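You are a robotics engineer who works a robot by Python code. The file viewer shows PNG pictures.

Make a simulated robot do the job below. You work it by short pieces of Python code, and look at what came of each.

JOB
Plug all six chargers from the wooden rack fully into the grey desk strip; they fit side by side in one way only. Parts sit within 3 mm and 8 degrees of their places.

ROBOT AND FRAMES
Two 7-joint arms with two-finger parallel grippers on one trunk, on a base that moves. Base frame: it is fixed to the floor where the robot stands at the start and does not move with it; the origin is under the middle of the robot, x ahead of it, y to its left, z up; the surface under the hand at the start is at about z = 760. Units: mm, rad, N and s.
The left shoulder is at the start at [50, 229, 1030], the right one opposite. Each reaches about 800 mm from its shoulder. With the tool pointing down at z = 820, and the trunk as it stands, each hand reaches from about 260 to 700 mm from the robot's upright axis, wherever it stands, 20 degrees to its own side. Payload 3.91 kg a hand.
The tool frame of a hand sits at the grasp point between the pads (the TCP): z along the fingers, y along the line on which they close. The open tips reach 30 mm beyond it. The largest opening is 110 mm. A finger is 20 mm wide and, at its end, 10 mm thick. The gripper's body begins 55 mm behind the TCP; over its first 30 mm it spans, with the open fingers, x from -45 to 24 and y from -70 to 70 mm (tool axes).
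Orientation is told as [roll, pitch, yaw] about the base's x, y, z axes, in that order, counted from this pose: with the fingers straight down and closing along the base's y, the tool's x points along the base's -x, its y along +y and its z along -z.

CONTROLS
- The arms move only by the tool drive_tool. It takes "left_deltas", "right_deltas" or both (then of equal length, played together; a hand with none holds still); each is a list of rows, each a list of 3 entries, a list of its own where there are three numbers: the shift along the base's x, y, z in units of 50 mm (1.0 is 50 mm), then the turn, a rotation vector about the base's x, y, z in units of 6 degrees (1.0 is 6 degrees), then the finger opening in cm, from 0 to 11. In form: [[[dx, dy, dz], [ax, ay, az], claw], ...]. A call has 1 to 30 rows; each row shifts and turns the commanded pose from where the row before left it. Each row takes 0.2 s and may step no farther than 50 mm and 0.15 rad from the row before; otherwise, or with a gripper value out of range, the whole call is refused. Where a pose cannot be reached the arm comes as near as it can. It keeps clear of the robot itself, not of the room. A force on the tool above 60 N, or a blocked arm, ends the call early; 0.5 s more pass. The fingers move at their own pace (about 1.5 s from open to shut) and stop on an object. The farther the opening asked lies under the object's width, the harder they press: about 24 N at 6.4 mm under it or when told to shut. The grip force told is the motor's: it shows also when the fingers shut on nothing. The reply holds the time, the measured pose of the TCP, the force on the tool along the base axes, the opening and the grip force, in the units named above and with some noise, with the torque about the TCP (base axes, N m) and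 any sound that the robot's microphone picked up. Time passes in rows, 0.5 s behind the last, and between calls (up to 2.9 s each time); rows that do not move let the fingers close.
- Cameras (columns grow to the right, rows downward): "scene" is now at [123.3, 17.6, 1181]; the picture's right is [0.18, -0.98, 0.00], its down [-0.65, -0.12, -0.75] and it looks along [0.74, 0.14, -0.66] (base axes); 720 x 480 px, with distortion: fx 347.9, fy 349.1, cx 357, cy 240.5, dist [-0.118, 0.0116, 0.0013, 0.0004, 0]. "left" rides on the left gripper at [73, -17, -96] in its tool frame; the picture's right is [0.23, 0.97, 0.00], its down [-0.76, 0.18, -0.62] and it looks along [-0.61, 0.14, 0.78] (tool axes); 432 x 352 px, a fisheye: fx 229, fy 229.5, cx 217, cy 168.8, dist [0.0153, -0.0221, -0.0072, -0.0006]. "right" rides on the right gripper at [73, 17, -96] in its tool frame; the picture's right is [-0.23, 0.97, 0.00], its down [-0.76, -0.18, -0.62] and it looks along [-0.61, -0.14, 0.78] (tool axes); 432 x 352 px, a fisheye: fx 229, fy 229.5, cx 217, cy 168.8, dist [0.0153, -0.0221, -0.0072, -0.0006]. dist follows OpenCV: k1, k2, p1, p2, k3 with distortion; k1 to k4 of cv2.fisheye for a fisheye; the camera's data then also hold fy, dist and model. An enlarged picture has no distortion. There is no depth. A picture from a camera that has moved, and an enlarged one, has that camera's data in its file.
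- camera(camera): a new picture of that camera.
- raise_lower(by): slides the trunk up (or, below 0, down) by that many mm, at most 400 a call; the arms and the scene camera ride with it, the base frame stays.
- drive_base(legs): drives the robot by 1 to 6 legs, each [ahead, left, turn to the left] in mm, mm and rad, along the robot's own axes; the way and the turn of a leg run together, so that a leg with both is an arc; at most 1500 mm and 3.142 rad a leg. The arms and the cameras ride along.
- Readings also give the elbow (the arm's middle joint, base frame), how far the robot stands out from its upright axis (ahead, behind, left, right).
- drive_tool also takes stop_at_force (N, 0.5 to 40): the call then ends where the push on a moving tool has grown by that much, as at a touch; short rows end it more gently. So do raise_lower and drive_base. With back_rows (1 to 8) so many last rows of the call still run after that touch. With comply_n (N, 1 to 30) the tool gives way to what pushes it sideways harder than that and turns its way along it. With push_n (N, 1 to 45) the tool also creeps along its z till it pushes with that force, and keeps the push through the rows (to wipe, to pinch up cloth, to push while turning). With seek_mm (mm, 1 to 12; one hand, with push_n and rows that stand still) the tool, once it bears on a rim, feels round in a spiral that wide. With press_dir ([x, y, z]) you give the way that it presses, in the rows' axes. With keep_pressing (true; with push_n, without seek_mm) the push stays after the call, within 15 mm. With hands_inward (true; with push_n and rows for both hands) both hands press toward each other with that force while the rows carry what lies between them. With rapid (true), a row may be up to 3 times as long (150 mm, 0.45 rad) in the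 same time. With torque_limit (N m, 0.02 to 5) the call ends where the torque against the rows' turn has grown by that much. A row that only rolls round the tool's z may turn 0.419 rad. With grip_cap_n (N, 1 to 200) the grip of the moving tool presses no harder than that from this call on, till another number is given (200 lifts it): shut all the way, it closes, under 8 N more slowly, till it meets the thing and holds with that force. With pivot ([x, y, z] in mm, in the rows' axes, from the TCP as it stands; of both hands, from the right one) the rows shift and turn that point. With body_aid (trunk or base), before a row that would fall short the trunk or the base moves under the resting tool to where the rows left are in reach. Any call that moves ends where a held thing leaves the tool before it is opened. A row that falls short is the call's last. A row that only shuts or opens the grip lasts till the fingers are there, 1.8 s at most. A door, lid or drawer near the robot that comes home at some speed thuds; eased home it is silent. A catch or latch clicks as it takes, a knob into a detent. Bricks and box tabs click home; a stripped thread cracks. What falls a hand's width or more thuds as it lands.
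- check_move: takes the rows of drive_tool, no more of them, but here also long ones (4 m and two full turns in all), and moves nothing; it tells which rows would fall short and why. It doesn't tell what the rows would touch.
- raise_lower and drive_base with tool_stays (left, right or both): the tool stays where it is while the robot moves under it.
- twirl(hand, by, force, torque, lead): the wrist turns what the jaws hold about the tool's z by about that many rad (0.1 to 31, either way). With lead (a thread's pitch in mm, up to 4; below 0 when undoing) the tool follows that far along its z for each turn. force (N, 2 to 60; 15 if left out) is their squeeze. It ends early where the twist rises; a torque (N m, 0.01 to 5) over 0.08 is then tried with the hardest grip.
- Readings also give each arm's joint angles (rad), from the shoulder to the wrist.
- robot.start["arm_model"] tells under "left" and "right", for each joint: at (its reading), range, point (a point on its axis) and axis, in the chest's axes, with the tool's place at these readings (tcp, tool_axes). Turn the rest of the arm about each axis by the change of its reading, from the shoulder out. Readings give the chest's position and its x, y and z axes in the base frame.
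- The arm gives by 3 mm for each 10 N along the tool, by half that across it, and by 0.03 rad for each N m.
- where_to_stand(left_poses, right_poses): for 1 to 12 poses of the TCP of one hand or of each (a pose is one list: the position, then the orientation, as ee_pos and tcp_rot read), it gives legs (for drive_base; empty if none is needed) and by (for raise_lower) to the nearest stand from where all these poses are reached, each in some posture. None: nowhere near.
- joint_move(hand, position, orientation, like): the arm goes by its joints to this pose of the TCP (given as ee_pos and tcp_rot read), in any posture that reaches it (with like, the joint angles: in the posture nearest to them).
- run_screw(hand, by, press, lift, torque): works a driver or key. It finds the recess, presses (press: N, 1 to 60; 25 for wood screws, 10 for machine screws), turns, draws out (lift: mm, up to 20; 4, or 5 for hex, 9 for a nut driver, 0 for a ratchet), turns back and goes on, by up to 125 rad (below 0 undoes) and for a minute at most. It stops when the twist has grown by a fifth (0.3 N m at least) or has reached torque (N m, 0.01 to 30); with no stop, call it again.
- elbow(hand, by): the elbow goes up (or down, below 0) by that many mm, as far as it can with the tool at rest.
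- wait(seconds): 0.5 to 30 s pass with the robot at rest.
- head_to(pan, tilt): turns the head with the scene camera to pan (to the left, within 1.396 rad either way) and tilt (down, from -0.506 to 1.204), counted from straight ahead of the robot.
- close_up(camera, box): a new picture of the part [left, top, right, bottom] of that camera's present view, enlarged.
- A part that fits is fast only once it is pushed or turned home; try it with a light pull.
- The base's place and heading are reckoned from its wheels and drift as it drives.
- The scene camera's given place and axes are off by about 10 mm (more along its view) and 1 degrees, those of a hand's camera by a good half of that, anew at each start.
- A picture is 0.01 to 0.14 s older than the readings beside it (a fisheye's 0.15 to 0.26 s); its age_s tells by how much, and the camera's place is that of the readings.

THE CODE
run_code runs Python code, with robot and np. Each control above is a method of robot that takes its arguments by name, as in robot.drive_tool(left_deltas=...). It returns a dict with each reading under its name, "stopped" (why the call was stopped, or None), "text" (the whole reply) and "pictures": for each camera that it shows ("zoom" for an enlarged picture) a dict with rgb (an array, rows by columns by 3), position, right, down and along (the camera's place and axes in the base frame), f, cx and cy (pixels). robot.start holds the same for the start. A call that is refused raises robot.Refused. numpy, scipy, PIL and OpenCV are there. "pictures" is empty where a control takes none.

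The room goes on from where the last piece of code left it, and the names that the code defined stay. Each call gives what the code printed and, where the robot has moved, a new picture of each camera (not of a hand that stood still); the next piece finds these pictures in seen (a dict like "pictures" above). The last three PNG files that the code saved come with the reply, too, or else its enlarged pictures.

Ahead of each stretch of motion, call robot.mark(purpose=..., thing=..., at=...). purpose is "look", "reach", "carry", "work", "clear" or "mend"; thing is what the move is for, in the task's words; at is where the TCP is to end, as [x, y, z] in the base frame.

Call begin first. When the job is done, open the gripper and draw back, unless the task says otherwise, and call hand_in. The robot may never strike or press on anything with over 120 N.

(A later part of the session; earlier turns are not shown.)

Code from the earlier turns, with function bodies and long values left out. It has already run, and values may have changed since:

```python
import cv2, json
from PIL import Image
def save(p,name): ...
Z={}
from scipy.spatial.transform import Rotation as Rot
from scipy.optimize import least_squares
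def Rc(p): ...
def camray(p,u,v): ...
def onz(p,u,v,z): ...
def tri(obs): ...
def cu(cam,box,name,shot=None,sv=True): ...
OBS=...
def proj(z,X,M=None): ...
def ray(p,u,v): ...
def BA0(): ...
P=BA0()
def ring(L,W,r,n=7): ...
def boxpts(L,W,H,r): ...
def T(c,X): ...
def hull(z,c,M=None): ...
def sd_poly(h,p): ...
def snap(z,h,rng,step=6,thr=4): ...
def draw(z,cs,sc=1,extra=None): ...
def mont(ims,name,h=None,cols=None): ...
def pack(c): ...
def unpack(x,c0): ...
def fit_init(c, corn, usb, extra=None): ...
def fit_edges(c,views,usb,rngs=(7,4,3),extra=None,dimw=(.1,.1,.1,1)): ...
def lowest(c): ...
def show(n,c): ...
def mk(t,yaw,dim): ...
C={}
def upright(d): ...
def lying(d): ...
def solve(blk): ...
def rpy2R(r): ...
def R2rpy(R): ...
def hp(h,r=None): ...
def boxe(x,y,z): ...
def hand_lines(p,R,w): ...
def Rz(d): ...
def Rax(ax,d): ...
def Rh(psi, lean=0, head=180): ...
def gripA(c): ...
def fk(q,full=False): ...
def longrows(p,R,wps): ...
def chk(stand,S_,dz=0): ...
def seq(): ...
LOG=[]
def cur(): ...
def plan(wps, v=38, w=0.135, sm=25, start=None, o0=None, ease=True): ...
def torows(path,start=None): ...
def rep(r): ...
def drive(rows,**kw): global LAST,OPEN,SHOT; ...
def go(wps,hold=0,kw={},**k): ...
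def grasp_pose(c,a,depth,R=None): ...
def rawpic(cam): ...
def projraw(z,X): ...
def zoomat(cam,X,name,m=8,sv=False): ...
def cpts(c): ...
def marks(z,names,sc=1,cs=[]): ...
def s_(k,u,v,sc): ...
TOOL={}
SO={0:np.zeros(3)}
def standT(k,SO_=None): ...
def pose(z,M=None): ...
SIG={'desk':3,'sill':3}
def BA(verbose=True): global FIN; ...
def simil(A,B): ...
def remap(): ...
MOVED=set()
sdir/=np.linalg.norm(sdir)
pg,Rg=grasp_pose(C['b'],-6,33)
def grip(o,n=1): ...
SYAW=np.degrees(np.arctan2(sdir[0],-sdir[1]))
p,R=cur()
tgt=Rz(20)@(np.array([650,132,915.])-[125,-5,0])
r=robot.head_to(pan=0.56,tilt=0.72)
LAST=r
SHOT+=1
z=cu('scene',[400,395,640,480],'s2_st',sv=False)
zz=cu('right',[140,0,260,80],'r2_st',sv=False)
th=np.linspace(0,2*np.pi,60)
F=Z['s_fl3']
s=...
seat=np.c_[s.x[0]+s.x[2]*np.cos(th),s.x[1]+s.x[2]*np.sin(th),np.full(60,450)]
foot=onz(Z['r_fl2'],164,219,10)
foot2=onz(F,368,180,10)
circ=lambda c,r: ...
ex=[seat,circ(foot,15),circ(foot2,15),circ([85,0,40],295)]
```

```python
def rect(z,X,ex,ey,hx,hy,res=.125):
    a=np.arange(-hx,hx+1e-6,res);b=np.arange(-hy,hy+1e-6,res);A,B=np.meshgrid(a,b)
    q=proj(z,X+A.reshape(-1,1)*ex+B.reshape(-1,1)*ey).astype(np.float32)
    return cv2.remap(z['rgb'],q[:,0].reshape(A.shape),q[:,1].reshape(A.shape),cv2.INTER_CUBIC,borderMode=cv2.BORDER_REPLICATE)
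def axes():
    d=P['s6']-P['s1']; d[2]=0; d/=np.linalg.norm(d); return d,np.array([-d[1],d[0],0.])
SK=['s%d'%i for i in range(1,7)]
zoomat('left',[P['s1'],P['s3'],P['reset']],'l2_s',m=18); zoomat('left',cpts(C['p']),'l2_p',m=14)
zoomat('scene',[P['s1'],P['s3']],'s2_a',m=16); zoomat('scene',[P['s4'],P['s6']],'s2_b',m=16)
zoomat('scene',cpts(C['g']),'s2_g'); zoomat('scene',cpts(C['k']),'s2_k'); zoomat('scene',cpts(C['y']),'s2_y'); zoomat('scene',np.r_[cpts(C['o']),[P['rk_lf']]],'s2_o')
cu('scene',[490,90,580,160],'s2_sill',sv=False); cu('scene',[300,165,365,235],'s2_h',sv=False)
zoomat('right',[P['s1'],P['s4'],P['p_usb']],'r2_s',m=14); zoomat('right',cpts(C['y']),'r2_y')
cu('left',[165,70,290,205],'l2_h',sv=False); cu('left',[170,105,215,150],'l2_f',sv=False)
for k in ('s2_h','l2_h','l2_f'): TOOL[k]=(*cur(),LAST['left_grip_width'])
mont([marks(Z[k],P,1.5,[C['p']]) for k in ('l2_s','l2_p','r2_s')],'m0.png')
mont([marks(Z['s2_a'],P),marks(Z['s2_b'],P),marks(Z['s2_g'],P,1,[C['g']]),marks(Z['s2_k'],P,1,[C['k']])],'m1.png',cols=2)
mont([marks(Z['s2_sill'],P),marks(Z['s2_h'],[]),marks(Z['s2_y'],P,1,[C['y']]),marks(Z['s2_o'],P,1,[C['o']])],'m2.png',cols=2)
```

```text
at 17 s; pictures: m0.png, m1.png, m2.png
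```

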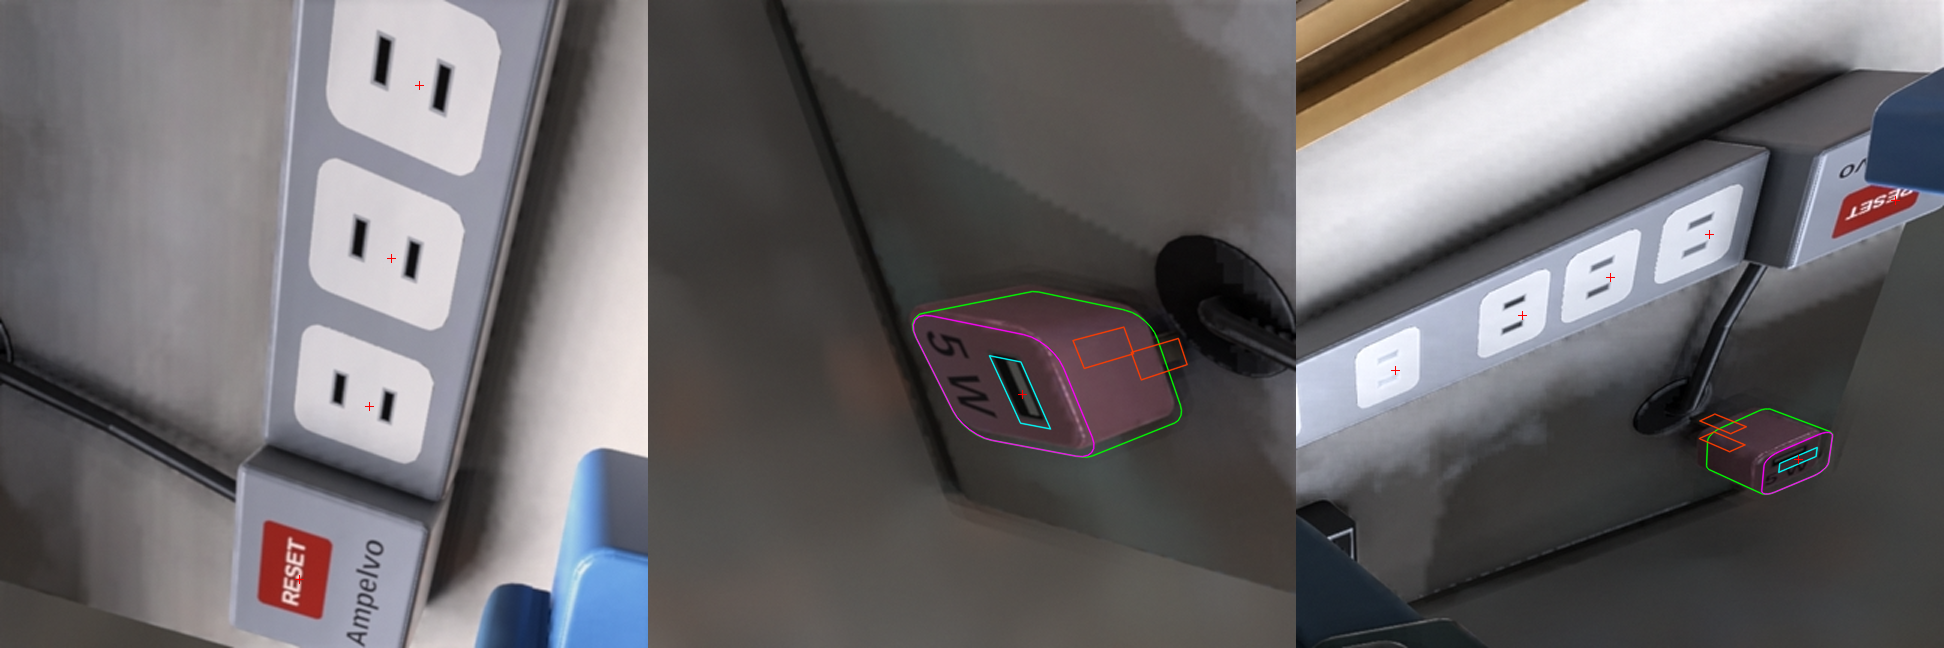

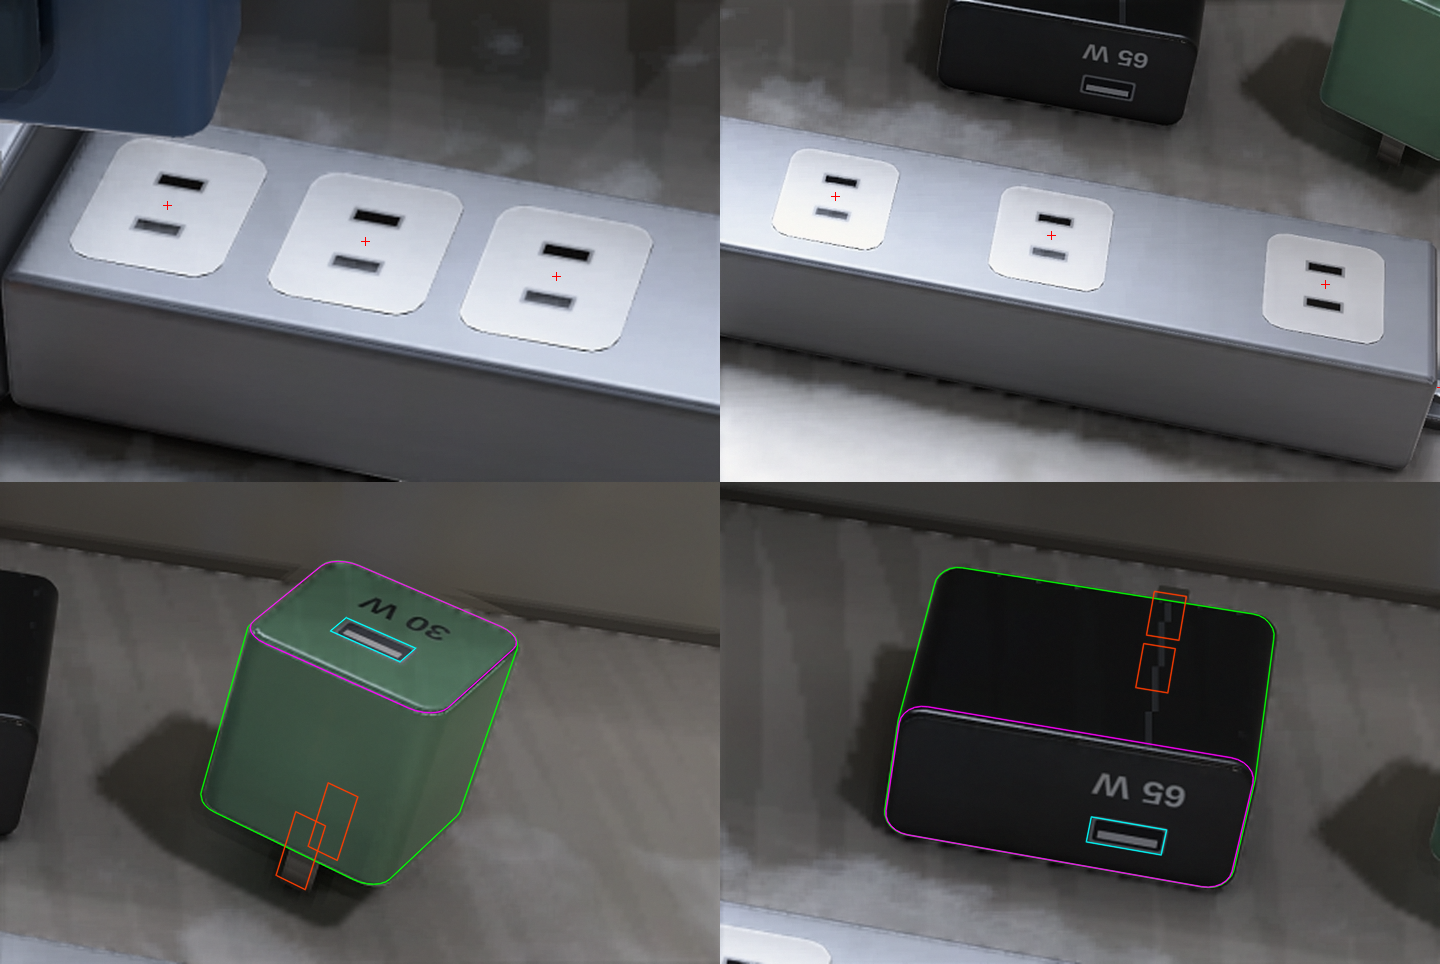

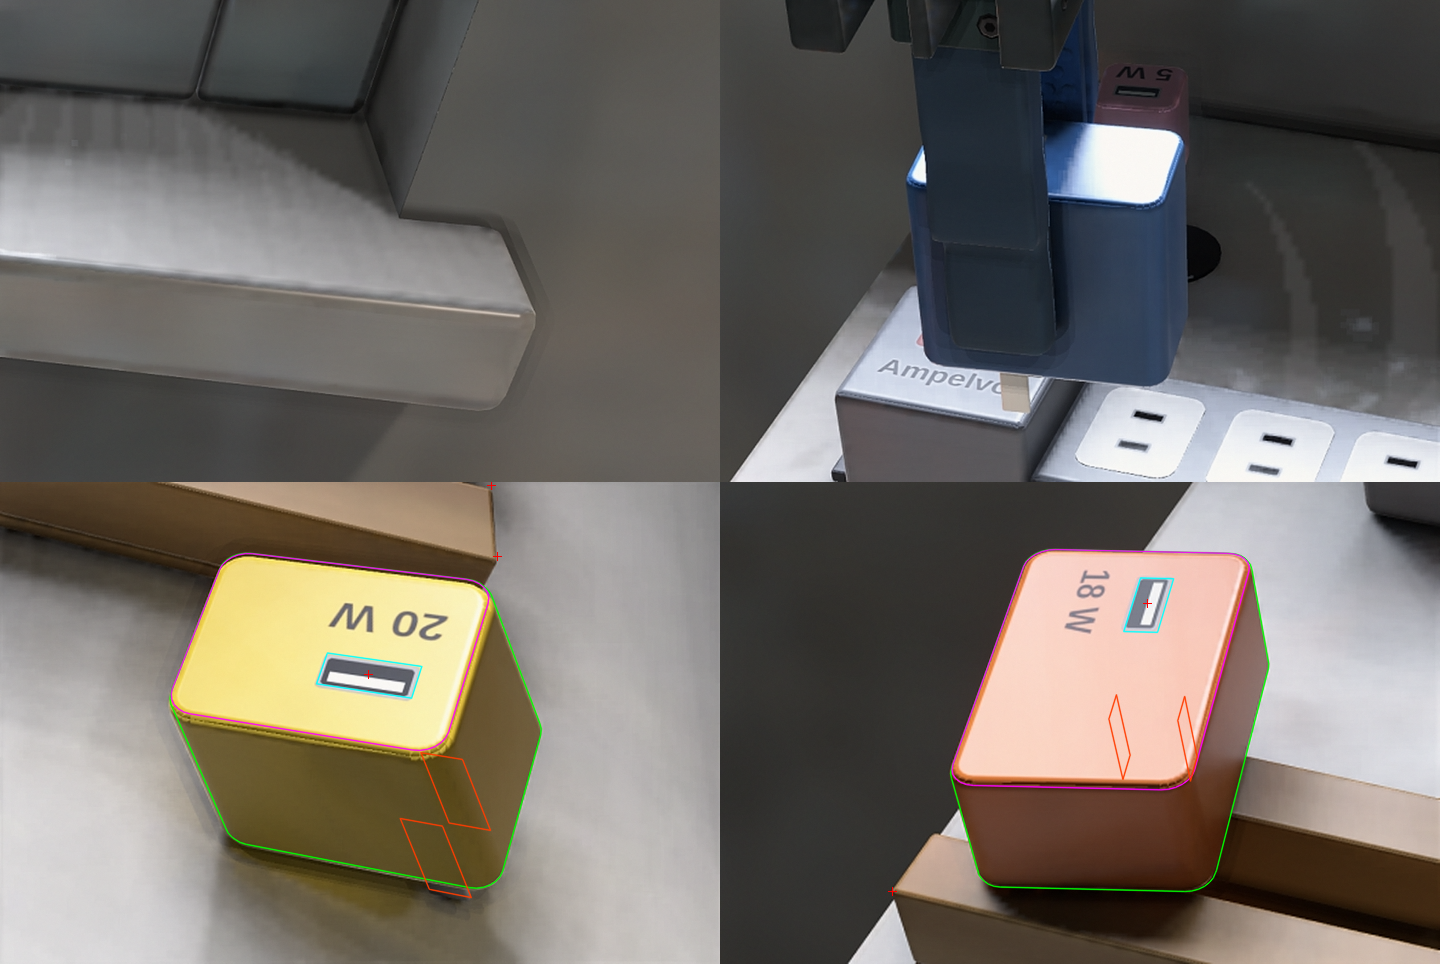

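```python
RES=.125
def gray(a): return cv2.cvtColor(a,cv2.COLOR_RGB2GRAY).astype(np.float32)
def synth(hx=16,hy=18):
    a=np.arange(-hx,hx+1e-6,RES);b=np.arange(-hy,hy+1e-6,RES);A,B=np.meshgrid(a,b); im=np.full(A.shape,.75,np.float32)
    im[(np.hypot(np.maximum(abs(A)-8.5,0),np.maximum(abs(B)-11,0))<5)]=1; im[(abs(A)<3.9)&(abs(abs(B)-6.35)<1.2)]=0.1
    return cv2.GaussianBlur(im,(0,0),2)
TS=synth(7,10)
def peak(m):
    _,mx,_,(j,i)=cv2.minMaxLoc(m); dj=di=0
    if 0<j<m.shape[1]-1: dj=.5*(m[i,j-1]-m[i,j+1])/(m[i,j-1]-2*m[i,j]+m[i,j+1])
    if 0<i<m.shape[0]-1: di=.5*(m[i-1,j]-m[i+1,j])/(m[i-1,j]-2*m[i,j]+m[i+1,j])
    return mx,(j+dj-(m.shape[1]-1)/2)*RES,(i+di-(m.shape[0]-1)/2)*RES
def inview(z,X,m=2):
    q=proj(z,X); H,W=z['rgb'].shape[:2]; return q[:,0].min()>m and q[:,1].min()>m and q[:,0].max()<W-m and q[:,1].max()<H-m
def setobs(n,k,uv): OBS[n]=[o for o in OBS.get(n,[]) if o[0]!=k]+[(k,float(uv[0]),float(uv[1]))]
def findsock(k,ns=SK,rng=5,thr=.7,add=True):
    ex,ey=axes(); z=Z[k]; out={}
    for n in ns:
        if not inview(z,P[n]+np.array([i*5*ex+j*8*ey for i in(-1,1) for j in(-1,1)])): continue
        g=gray(rect(z,P[n],ex,ey,7+rng,10+rng)); mx,a,b=peak(cv2.matchTemplate(g,TS,cv2.TM_CCOEFF_NORMED))
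        out[n]=(round(mx,2),round(a,2),round(b,2))
        if mx>thr and add: setobs(n,k,proj(z,P[n]+a*ex+b*ey)[0])
    print(k,out); return out
for k in ['b','c','l_s1','r_s','l1_s','l2_s','s2_a','s2_b','r2_s']: findsock(k)
OBS['p_usb']+=[s_('l2_p',1020-648,388,1.5),('s2_h',417,92)]
OBS['reset']+=[s_('l2_s',295,570,1.5)]
OBS['y_usb']+=[('s2_y',367,196)]; OBS['o_usb']+=[('s2_o',428,122)]; OBS['rk_lf']+=[('s2_o',172,409)]; OBS['rk_rf']+=[('s2_y',496,74)]
OBS['sill_tf']=[s_('s_rg',232,462,1.5),('s2_sill',533,314)];OBS['sill_bf']=[s_('s_rg',224,501,1.5),('s2_sill',495,407)];OBS['sill_tb']=[s_('s_rg',218,434,1.5),('s2_sill',499,230)]
for n in ('sill_tf','sill_bf','sill_tb'): SIG[n]=3
OBS['g_usb']=[('s_g',349,181),('s2_g',373,158)]; OBS['k_usb']=[('s_k',392,352),('s2_k',407,354)]
BA()
ex,ey=axes(); Image.fromarray(rect(Z['l2_s'],P['s2'],ex,ey,20,22,.05)).save('m0.png')
mont([draw(Z['l2_h'],[],2),draw(Z['l2_f'],[],2,hand_lines(*TOOL['l2_f']))],'m1.png')
```

```text
b {'s1': (0.95, np.float32(-0.14), np.float32(0.55)), 's2': (0.94, np.float32(-0.2), np.float32(0.28)), 's3': (0.95, np.float32(-0.28), np.float32(0.48)), 's4': (0.93, np.float32(-0.18), np.float32(0.37))}
c {'s4': (0.94, np.float32(-0.05), np.float32(0.5)), 's5': (0.95, np.float32(-0.01), np.float32(0.21)), 's6': (0.96, np.float32(-0.32), np.float32(0.06))}
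l_s1 {'s1': (0.64, np.float32(0.63), np.float32(0.53)), 's2': (0.68, np.float32(0.44), np.float32(0.18)), 's3': (0.94, np.float32(0.43), np.float32(0.43))}
r_s {'s4': (0.55, np.float32(0.39), np.float32(0.36)), 's5': (0.35, np.float32(0.27), np.float32(0.05)), 's6': (0.74, np.float32(0.17), np.float32(-0.21))}
l1_s {'s1': (0.95, np.float32(0.11), np.float32(-0.18)), 's2': (0.94, np.float32(0.12), np.float32(-0.4)), 's3': (0.94, np.float32(0.05), np.float32(-0.2)), 's4': (0.15, np.float32(-1.12), np.float32(-0.29))}
l2_s {'s1': (0.98, np.float32(1.52), np.float32(1.87)), 's2': (0.97, np.float32(1.43), np.float32(1.56)), 's3': (0.98, np.float32(1.26), np.float32(1.64))}
s2_a {'s1': (0.94, np.float32(0.27), np.float32(0.39)), 's2': (0.93, np.float32(0.18), np.float32(0.11)), 's3': (0.93, np.float32(0.09), np.float32(0.24))}
s2_b {'s4': (0.93, np.float32(0.28), np.float32(-0.13)), 's5': (0.93, np.float32(0.26), np.float32(-0.5)), 's6': (0.97, np.float32(-0.21), np.float32(-0.87))}
r2_s {'s1': (0.95, np.float32(4.37), np.float32(-2.15)), 's2': (0.95, np.float32(3.97), np.float32(-2.34)), 's3': (0.96, np.float32(3.45), np.float32(-2.13)), 's4': (0.85, np.float32(2.98), np.float32(-2.65))}
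scene [ 5.03 -1.56 10.7 ] [0.62 0.1  0.22] sd [1.86 1.5  1.78]
left [-5.22 -0.9   3.73] [0.   0.18 0.55] sd [0.53 0.61 1.19]
right [0.03 5.11 0.57] [0.11 0.23 0.8 ] sd [1.89 2.04 1.91]
fin [ 9.66  0.73 29.38] stands {0: (array([0., 0.]), np.float64(0.0)), 1: (array([ 0.06, -0.07]), np.float64(0.07))} cost 17.1
{}
o_usb [548.44 271.13 810.22] [0.94 0.76 1.18] {}
b_usb [459.97 181.22 817.18] [0.73 0.51 0.96] {}
y_usb [468.88 -68.64 800.73] [1.2  1.17 1.11] {}
p_usb [794.78 253.57 806.37] [1.92 1.47 1.66] {}
reset [667.84 251.2  806.12] [1.2  1.04 1.25] {}
s1 [661.36 202.89 790.44] [1.03 1.   1.17] {}
s2 [662.71 167.97 790.45] [1.01 1.03 1.17] {}
s3 [663.99 135.07 790.46] [1.01 1.07 1.17] {}
s4 [665.98  84.24 790.45] [1.15 1.17 1.17] {}
s5 [668.1   32.25 790.45] [1.27 1.28 1.17] {}
s6 [670.65 -30.75 790.45] [1.45 1.42 1.17] {}
desk [409.1  306.6  759.57] [1.27 1.49 2.22] {}
rk_lf [493.81 295.71 783.06] [0.87 0.73 1.09] {}
rk_rb [523.12 -91.64 783.06] [1.43 1.33 1.1 ] {}
rk2_rf [542.53 -91.02 783.06] [1.46 1.36 1.1 ] {}
scr_r [673.65 -63.36 763.82] [3.11 1.57 2.67] {}
sill [705.86 994.47 969.85] [38.92 70.49 17.39] {'s_sill': [1.8, 0.9], 'l_sill': [2.9, 0.6]}
rk_rf [509.85 -92.38 783.06] [1.37 1.31 1.1 ] {}
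sill_tf [ 819.13 -132.79  950.21] [55.45 14.25 20.45] {}
sill_bf [ 838.85 -138.21  916.14] [57.75 14.89 23.75] {}
sill_tb [ 884.77 -132.53  948.28] [70.45 16.31 23.65] {}
g_usb [768.78 -48.51 815.5 ] [5.98 1.84 3.76] {}
k_usb [760.09  27.48 768.2 ] [5.33 1.55 3.84] {}
at 17 s; pictures: m0.png, m1.png
```

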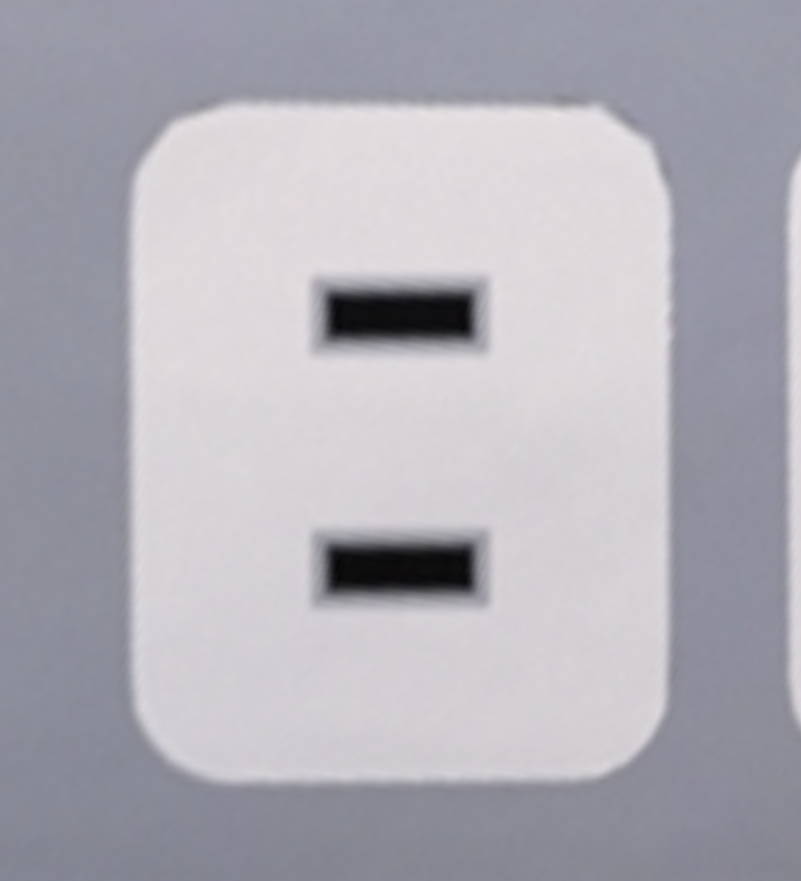

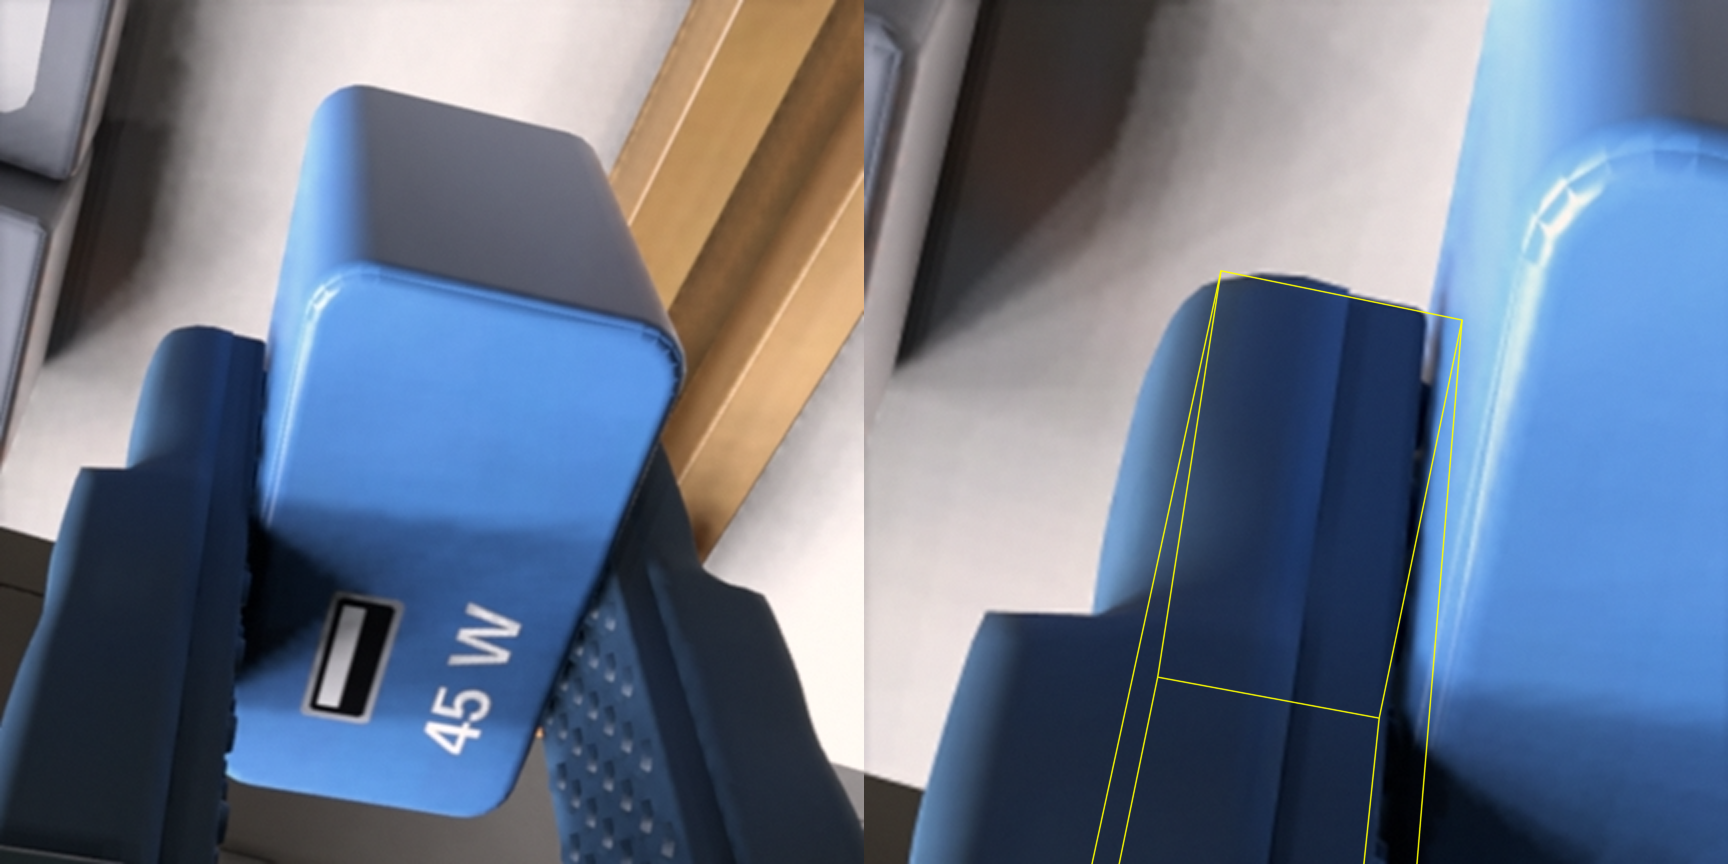

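```python
ZD=761.0
ex,ey=axes()
def sc(X): X=np.array(X)-P['s1']; return np.array([X@ex,X@ey,X[2]+P['s1'][2]])
print('desk rear',[sc(onz(Z[k],u,v,ZD)) for k,u,v in [('s2_g',100,72),('s2_g',650,157),('s2_k',100,36),('s2_k',650,108),('s2_h',600,132),('s_k',50,118),('s_p',500,146),s_('l2_p',800-648,30,1.5),s_('l2_p',925-648,420,1.5)]])
print('gap top',[sc(onz(Z[k],u,v,ZD)) for k,u,v in [('s2_g',650,140),('s2_k',650,92),('s2_h',600,120),s_('l2_p',783-648,30,1.5)]])
def onplane(z,u,v,X,n):
    o,d=ray(z,u,v); return o+d*((X-o)@n)/(d@n)
for wall in (180,190,200):
    tb=onplane(Z['s2_sill'],499,230,P['s1']+wall*ey,ey); zt=tb[2]
    tf=onz(Z['s2_sill'],533,314,zt); tf2=onz(Z['s2_sill'],0,252,zt); tf3=onz(Z['s_sill'],38,175,zt)
    bf=onplane(Z['s2_sill'],495,407,tf,ey)
    print(wall,sc(tb),sc(tf),sc(tf2),sc(tf3),sc(bf))
print('purple',sc(C['p']['t']),'green',sc(P['g_usb']),'black',sc(P['k_usb']))
def held(c,p,R): d=dict(c); d['t']=p+R@c['ht']; d['R']=R@c['hR']; return d
def sethold(c,p,R): c['ht']=R.T@(c['t']-p); c['hR']=R.T@c['R']; return c
b=sethold(dict(C['b']),*hp('left',LOG[2])); MOVED.add('b')
b=held(b,*cur())
b=fit_edges(b,['l2_h','s2_h'],[s_('l2_h',353,660,2)],rngs=(12,6,3),dimw=(5,5,5,5))
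sethold(b,*cur()); show('b',b); print(b['ht'],np.degrees(Rot.from_matrix(b['hR']@np.diag([1,-1,-1])).as_rotvec()))
mont([draw(Z['l2_h'],[b],2),draw(Z['s2_h'],[b],2)],'m1.png')
```

```text
desk rear [array([211.19, 198.39, 761.  ]), array([327.18, 198.  , 761.  ]), array([104.42, 197.2 , 761.  ]), array([221.36, 201.9 , 761.  ]), array([ -5.  , 200.31, 761.  ]), array([ 90.37, 197.58, 761.  ]), array([ -7.41, 198.07, 761.  ]), array([ -3.6 , 197.47, 761.  ]), array([-89.91, 202.34, 761.  ])]
gap top [array([327.62, 204.75, 761.  ]), array([221.11, 208.17, 761.  ]), array([ -6.94, 207.55, 761.  ]), array([ -4.84, 200.9 , 761.  ])]
180 [335.85 180.   958.49] [335.04 122.21 958.49] [205.91 126.58 958.49] [-851.49  114.06  958.49] [335.35 122.21 933.52]
190 [338.59 190.   955.08] [337.77 131.3  955.08] [206.6  135.74 955.08] [-867.55  124.29  955.08] [338.08 131.3  929.71]
200 [341.33 200.   951.67] [340.5  140.39 951.67] [207.29 144.9  951.67] [-883.6   134.52  951.67] [340.81 140.39 925.91]
purple [-46.31 138.9  806.41] green [255.47  97.34 815.5 ] black [179.2   91.69 768.2 ]
b t [591.02 192.49 916.46] dim [52.76 28.77 44.64  3.37] usb [-8.48  4.37] a [0.184, -0.983, -0.004] c [-0.009, -0.006, 1.0] mad 0.94 low (np.float64(871.6024323334042), array([855.81, 855.93, 855.78, 855.91]))
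[ 5.47 -0.55 -0.69] [ 0.16  0.06 -1.36]
at 17 s; pictures: none, as the robot has not moved
```

View /workdir/runs/start0/m1.png

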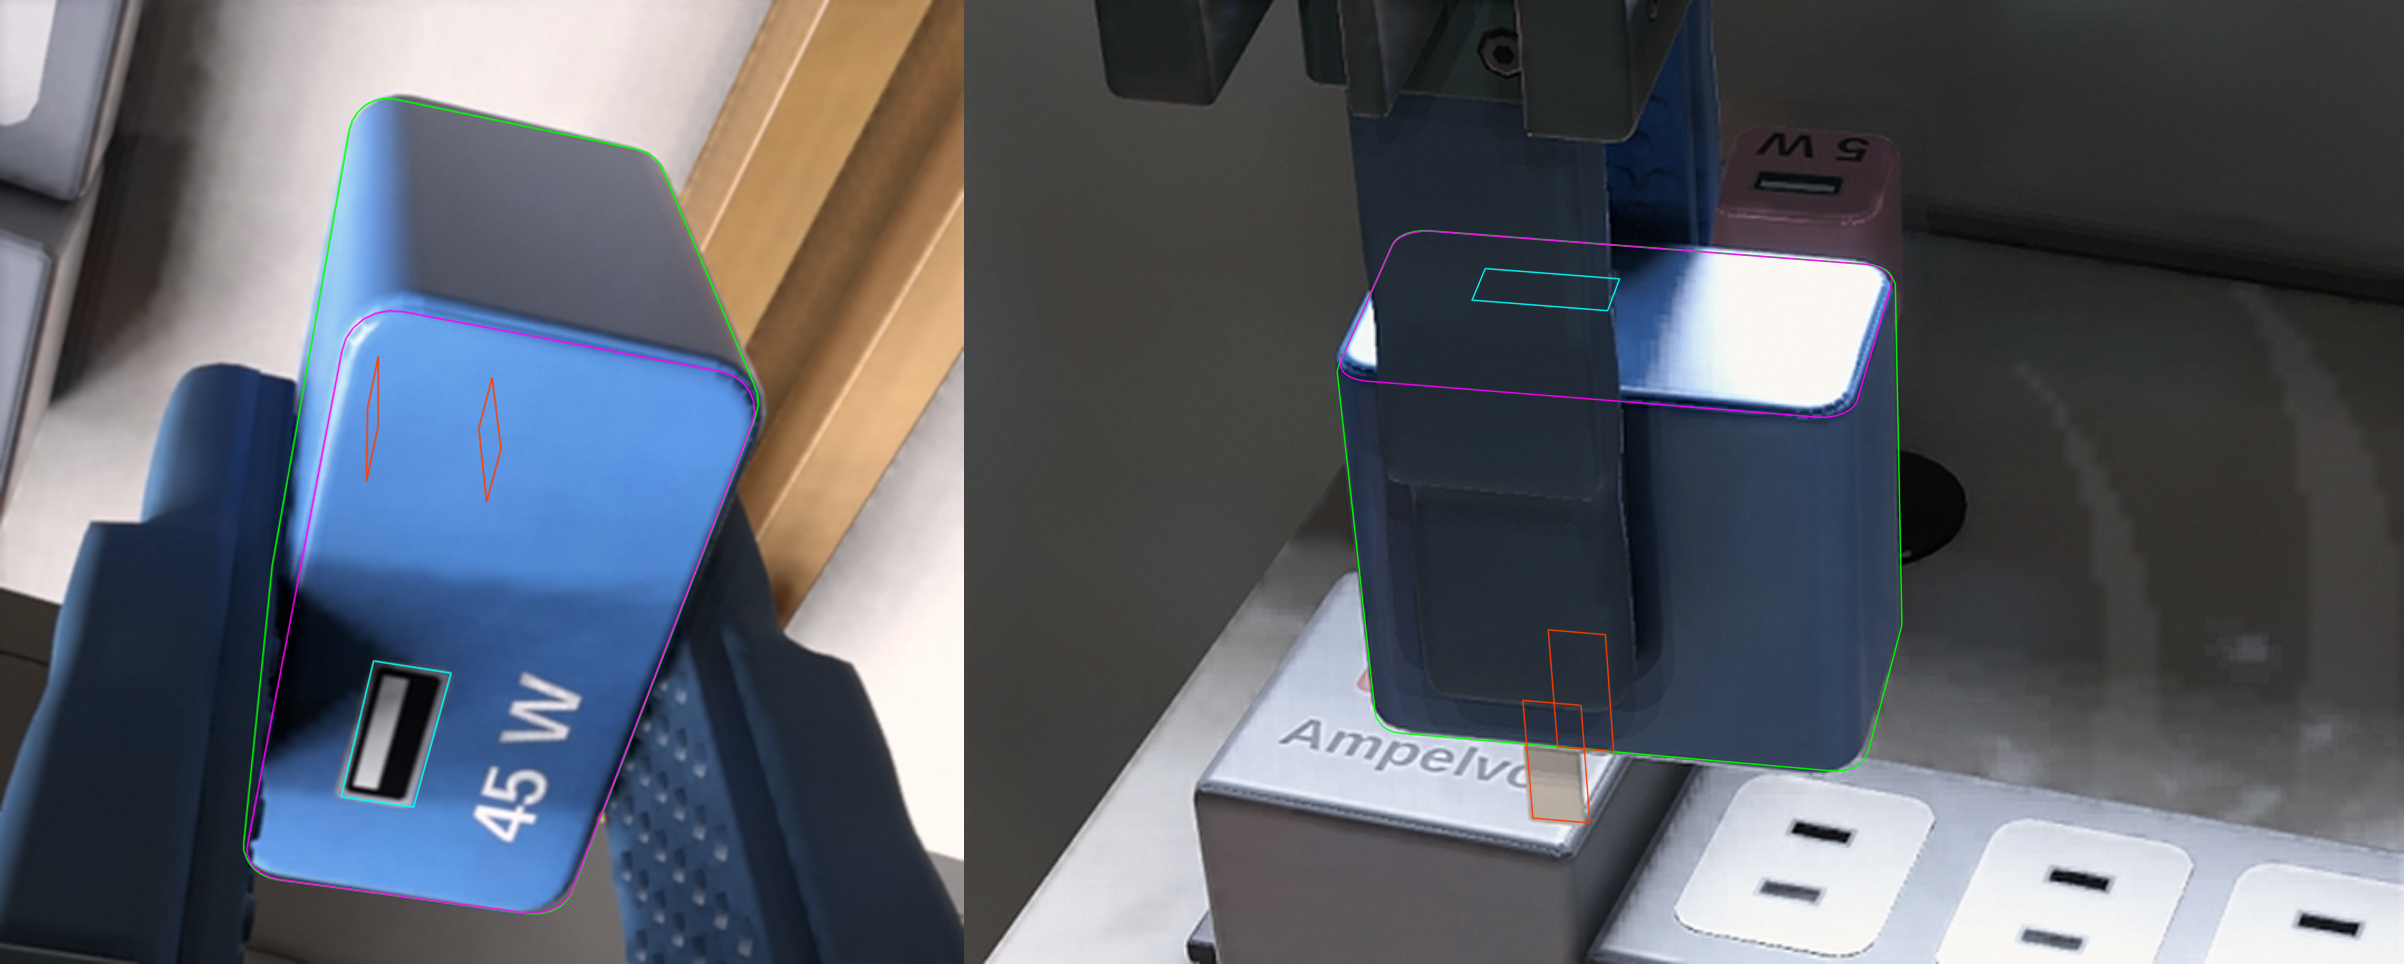

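```python
robot.mark(purpose='carry',thing='blue 45 W charger',at=[664,133,836])
r=robot.drive_base(legs=[[-8,26,-0.33]],stop_at_force=10) if False else robot.drive_base(legs=[[-8,26,-0.33]])
LAST=r; rep(r); print(r['robot x, y, heading'])
r=robot.head_to(pan=0.80,tilt=0.72); LAST=r; SHOT+=1; STAND=2; SO[2]=SO[1].copy(); rep(r)
```

```text
t 18.5 stopped None | pos [630.2, 46.3, 915.5] rot [-0.007, -0.005, 1.393] F [1.0, -0.8, -1.2] T [0.01, 0.0, 0.0] w 29.7 gf 24.4 q [1.984, 1.059, -1.859, 1.806, -1.368, 1.602, -0.457] elbow [526.5, 327.0, 1095.7] chest [87.6, 27.2, 1030.8]
  >> stops so far: 1
[85.4, 29.7, -0.568]
t 19.7 stopped None | pos [630.2, 46.1, 915.4] rot [-0.007, -0.005, 1.393] F [0.3, -0.3, -0.6] T [0.0, -0.01, -0.03] w 29.7 gf 23.9 q [1.984, 1.059, -1.859, 1.806, -1.368, 1.602, -0.457] elbow [526.5, 327.0, 1095.7] chest [87.7, 27.2, 1030.8]
  >> stops so far: 1
at 20 s; pictures: scene, right, left
```

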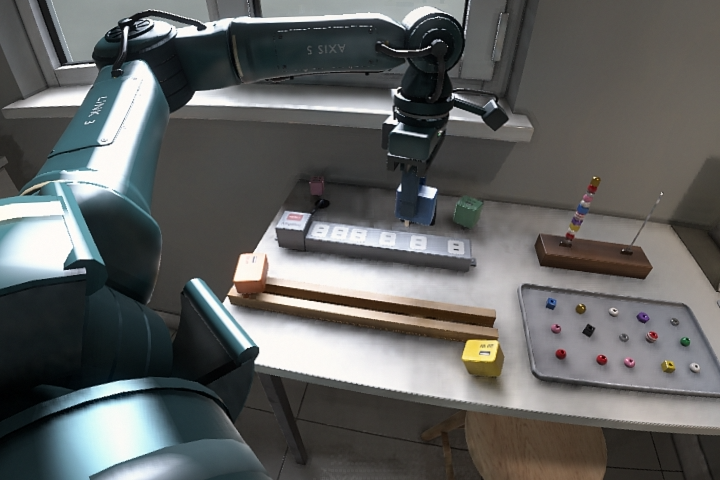

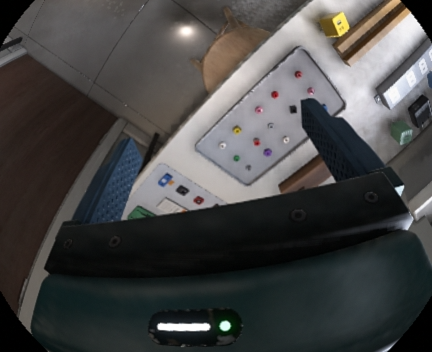

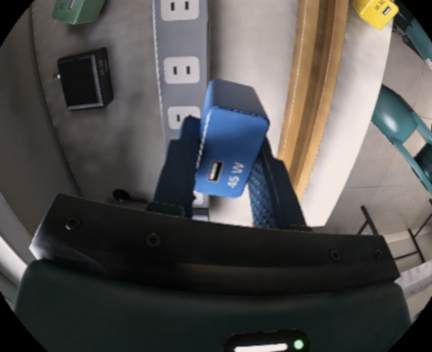

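```python
zoomat('left',[P['s4'],P['s6']],'l3_s',m=16); zoomat('left',cpts(C['k']),'l3_k'); zoomat('left',cpts(C['g']),'l3_g'); zoomat('left',cpts(C['y']),'l3_y')
zoomat('scene',[P['s1'],P['s3'],P['reset']],'s3_a',m=12); zoomat('scene',[P['s4'],P['s6']],'s3_b',m=14)
zoomat('scene',cpts(C['g']),'s3_g'); zoomat('scene',cpts(C['p']),'s3_p'); zoomat('scene',cpts(C['y']),'s3_y'); zoomat('scene',np.r_[cpts(C['o']),[P['rk_lf']]],'s3_o')
zoomat('right',[P['s5'],P['s6']],'r3_s',m=12); zoomat('right',np.r_[cpts(C['g']),cpts(C['k'])],'r3_g',m=4); zoomat('right',cpts(C['y']),'r3_y')
b=held(b,*cur()); zoomat('scene',cpts(b),'s3_h'); cu('left',[165,70,290,205],'l3_h',sv=False)
for k in ('s3_h','l3_h'): TOOL[k]=(*cur(),LAST['left_grip_width'])
for k in ['l3_s','s3_a','s3_b','r3_s']: findsock(k,rng=7)
mont([marks(Z[k],P,1.5,[C[n] for n in cs]) for k,cs in (('l3_k','k'),('l3_g','g'),('r3_g','gk'))],'n0.png')
mont([marks(Z[k],P,1,[C[n]]) for k,n in (('s3_g','g'),('s3_p','p'),('s3_y','y'),('s3_o','o'))],'n1.png',cols=2)
mont([marks(Z[k],P,1.5,[C[n] for n in cs]) for k,cs in (('l3_s',''),('l3_y','y'),('r3_y','y'))],'n2.png')
```

```text
l3_s {'s4': (0.45, np.float32(2.47), np.float32(0.08)), 's5': (0.97, np.float32(1.95), np.float32(-0.36)), 's6': (0.97, np.float32(1.33), np.float32(-0.85))}
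s3_a {'s1': (0.93, np.float32(2.64), np.float32(0.29)), 's2': (0.93, np.float32(2.59), np.float32(0.15)), 's3': (0.93, np.float32(2.59), np.float32(0.02))}
s3_b {'s4': (0.92, np.float32(2.7), np.float32(-0.3)), 's5': (0.93, np.float32(2.54), np.float32(-0.58)), 's6': (0.96, np.float32(2.41), np.float32(-0.95))}
r3_s {'s5': (0.67, np.float32(3.46), np.float32(0.52)), 's6': (0.6, np.float32(3.32), np.float32(0.14))}
at 20 s; pictures: n0.png, n1.png, n2.png
```

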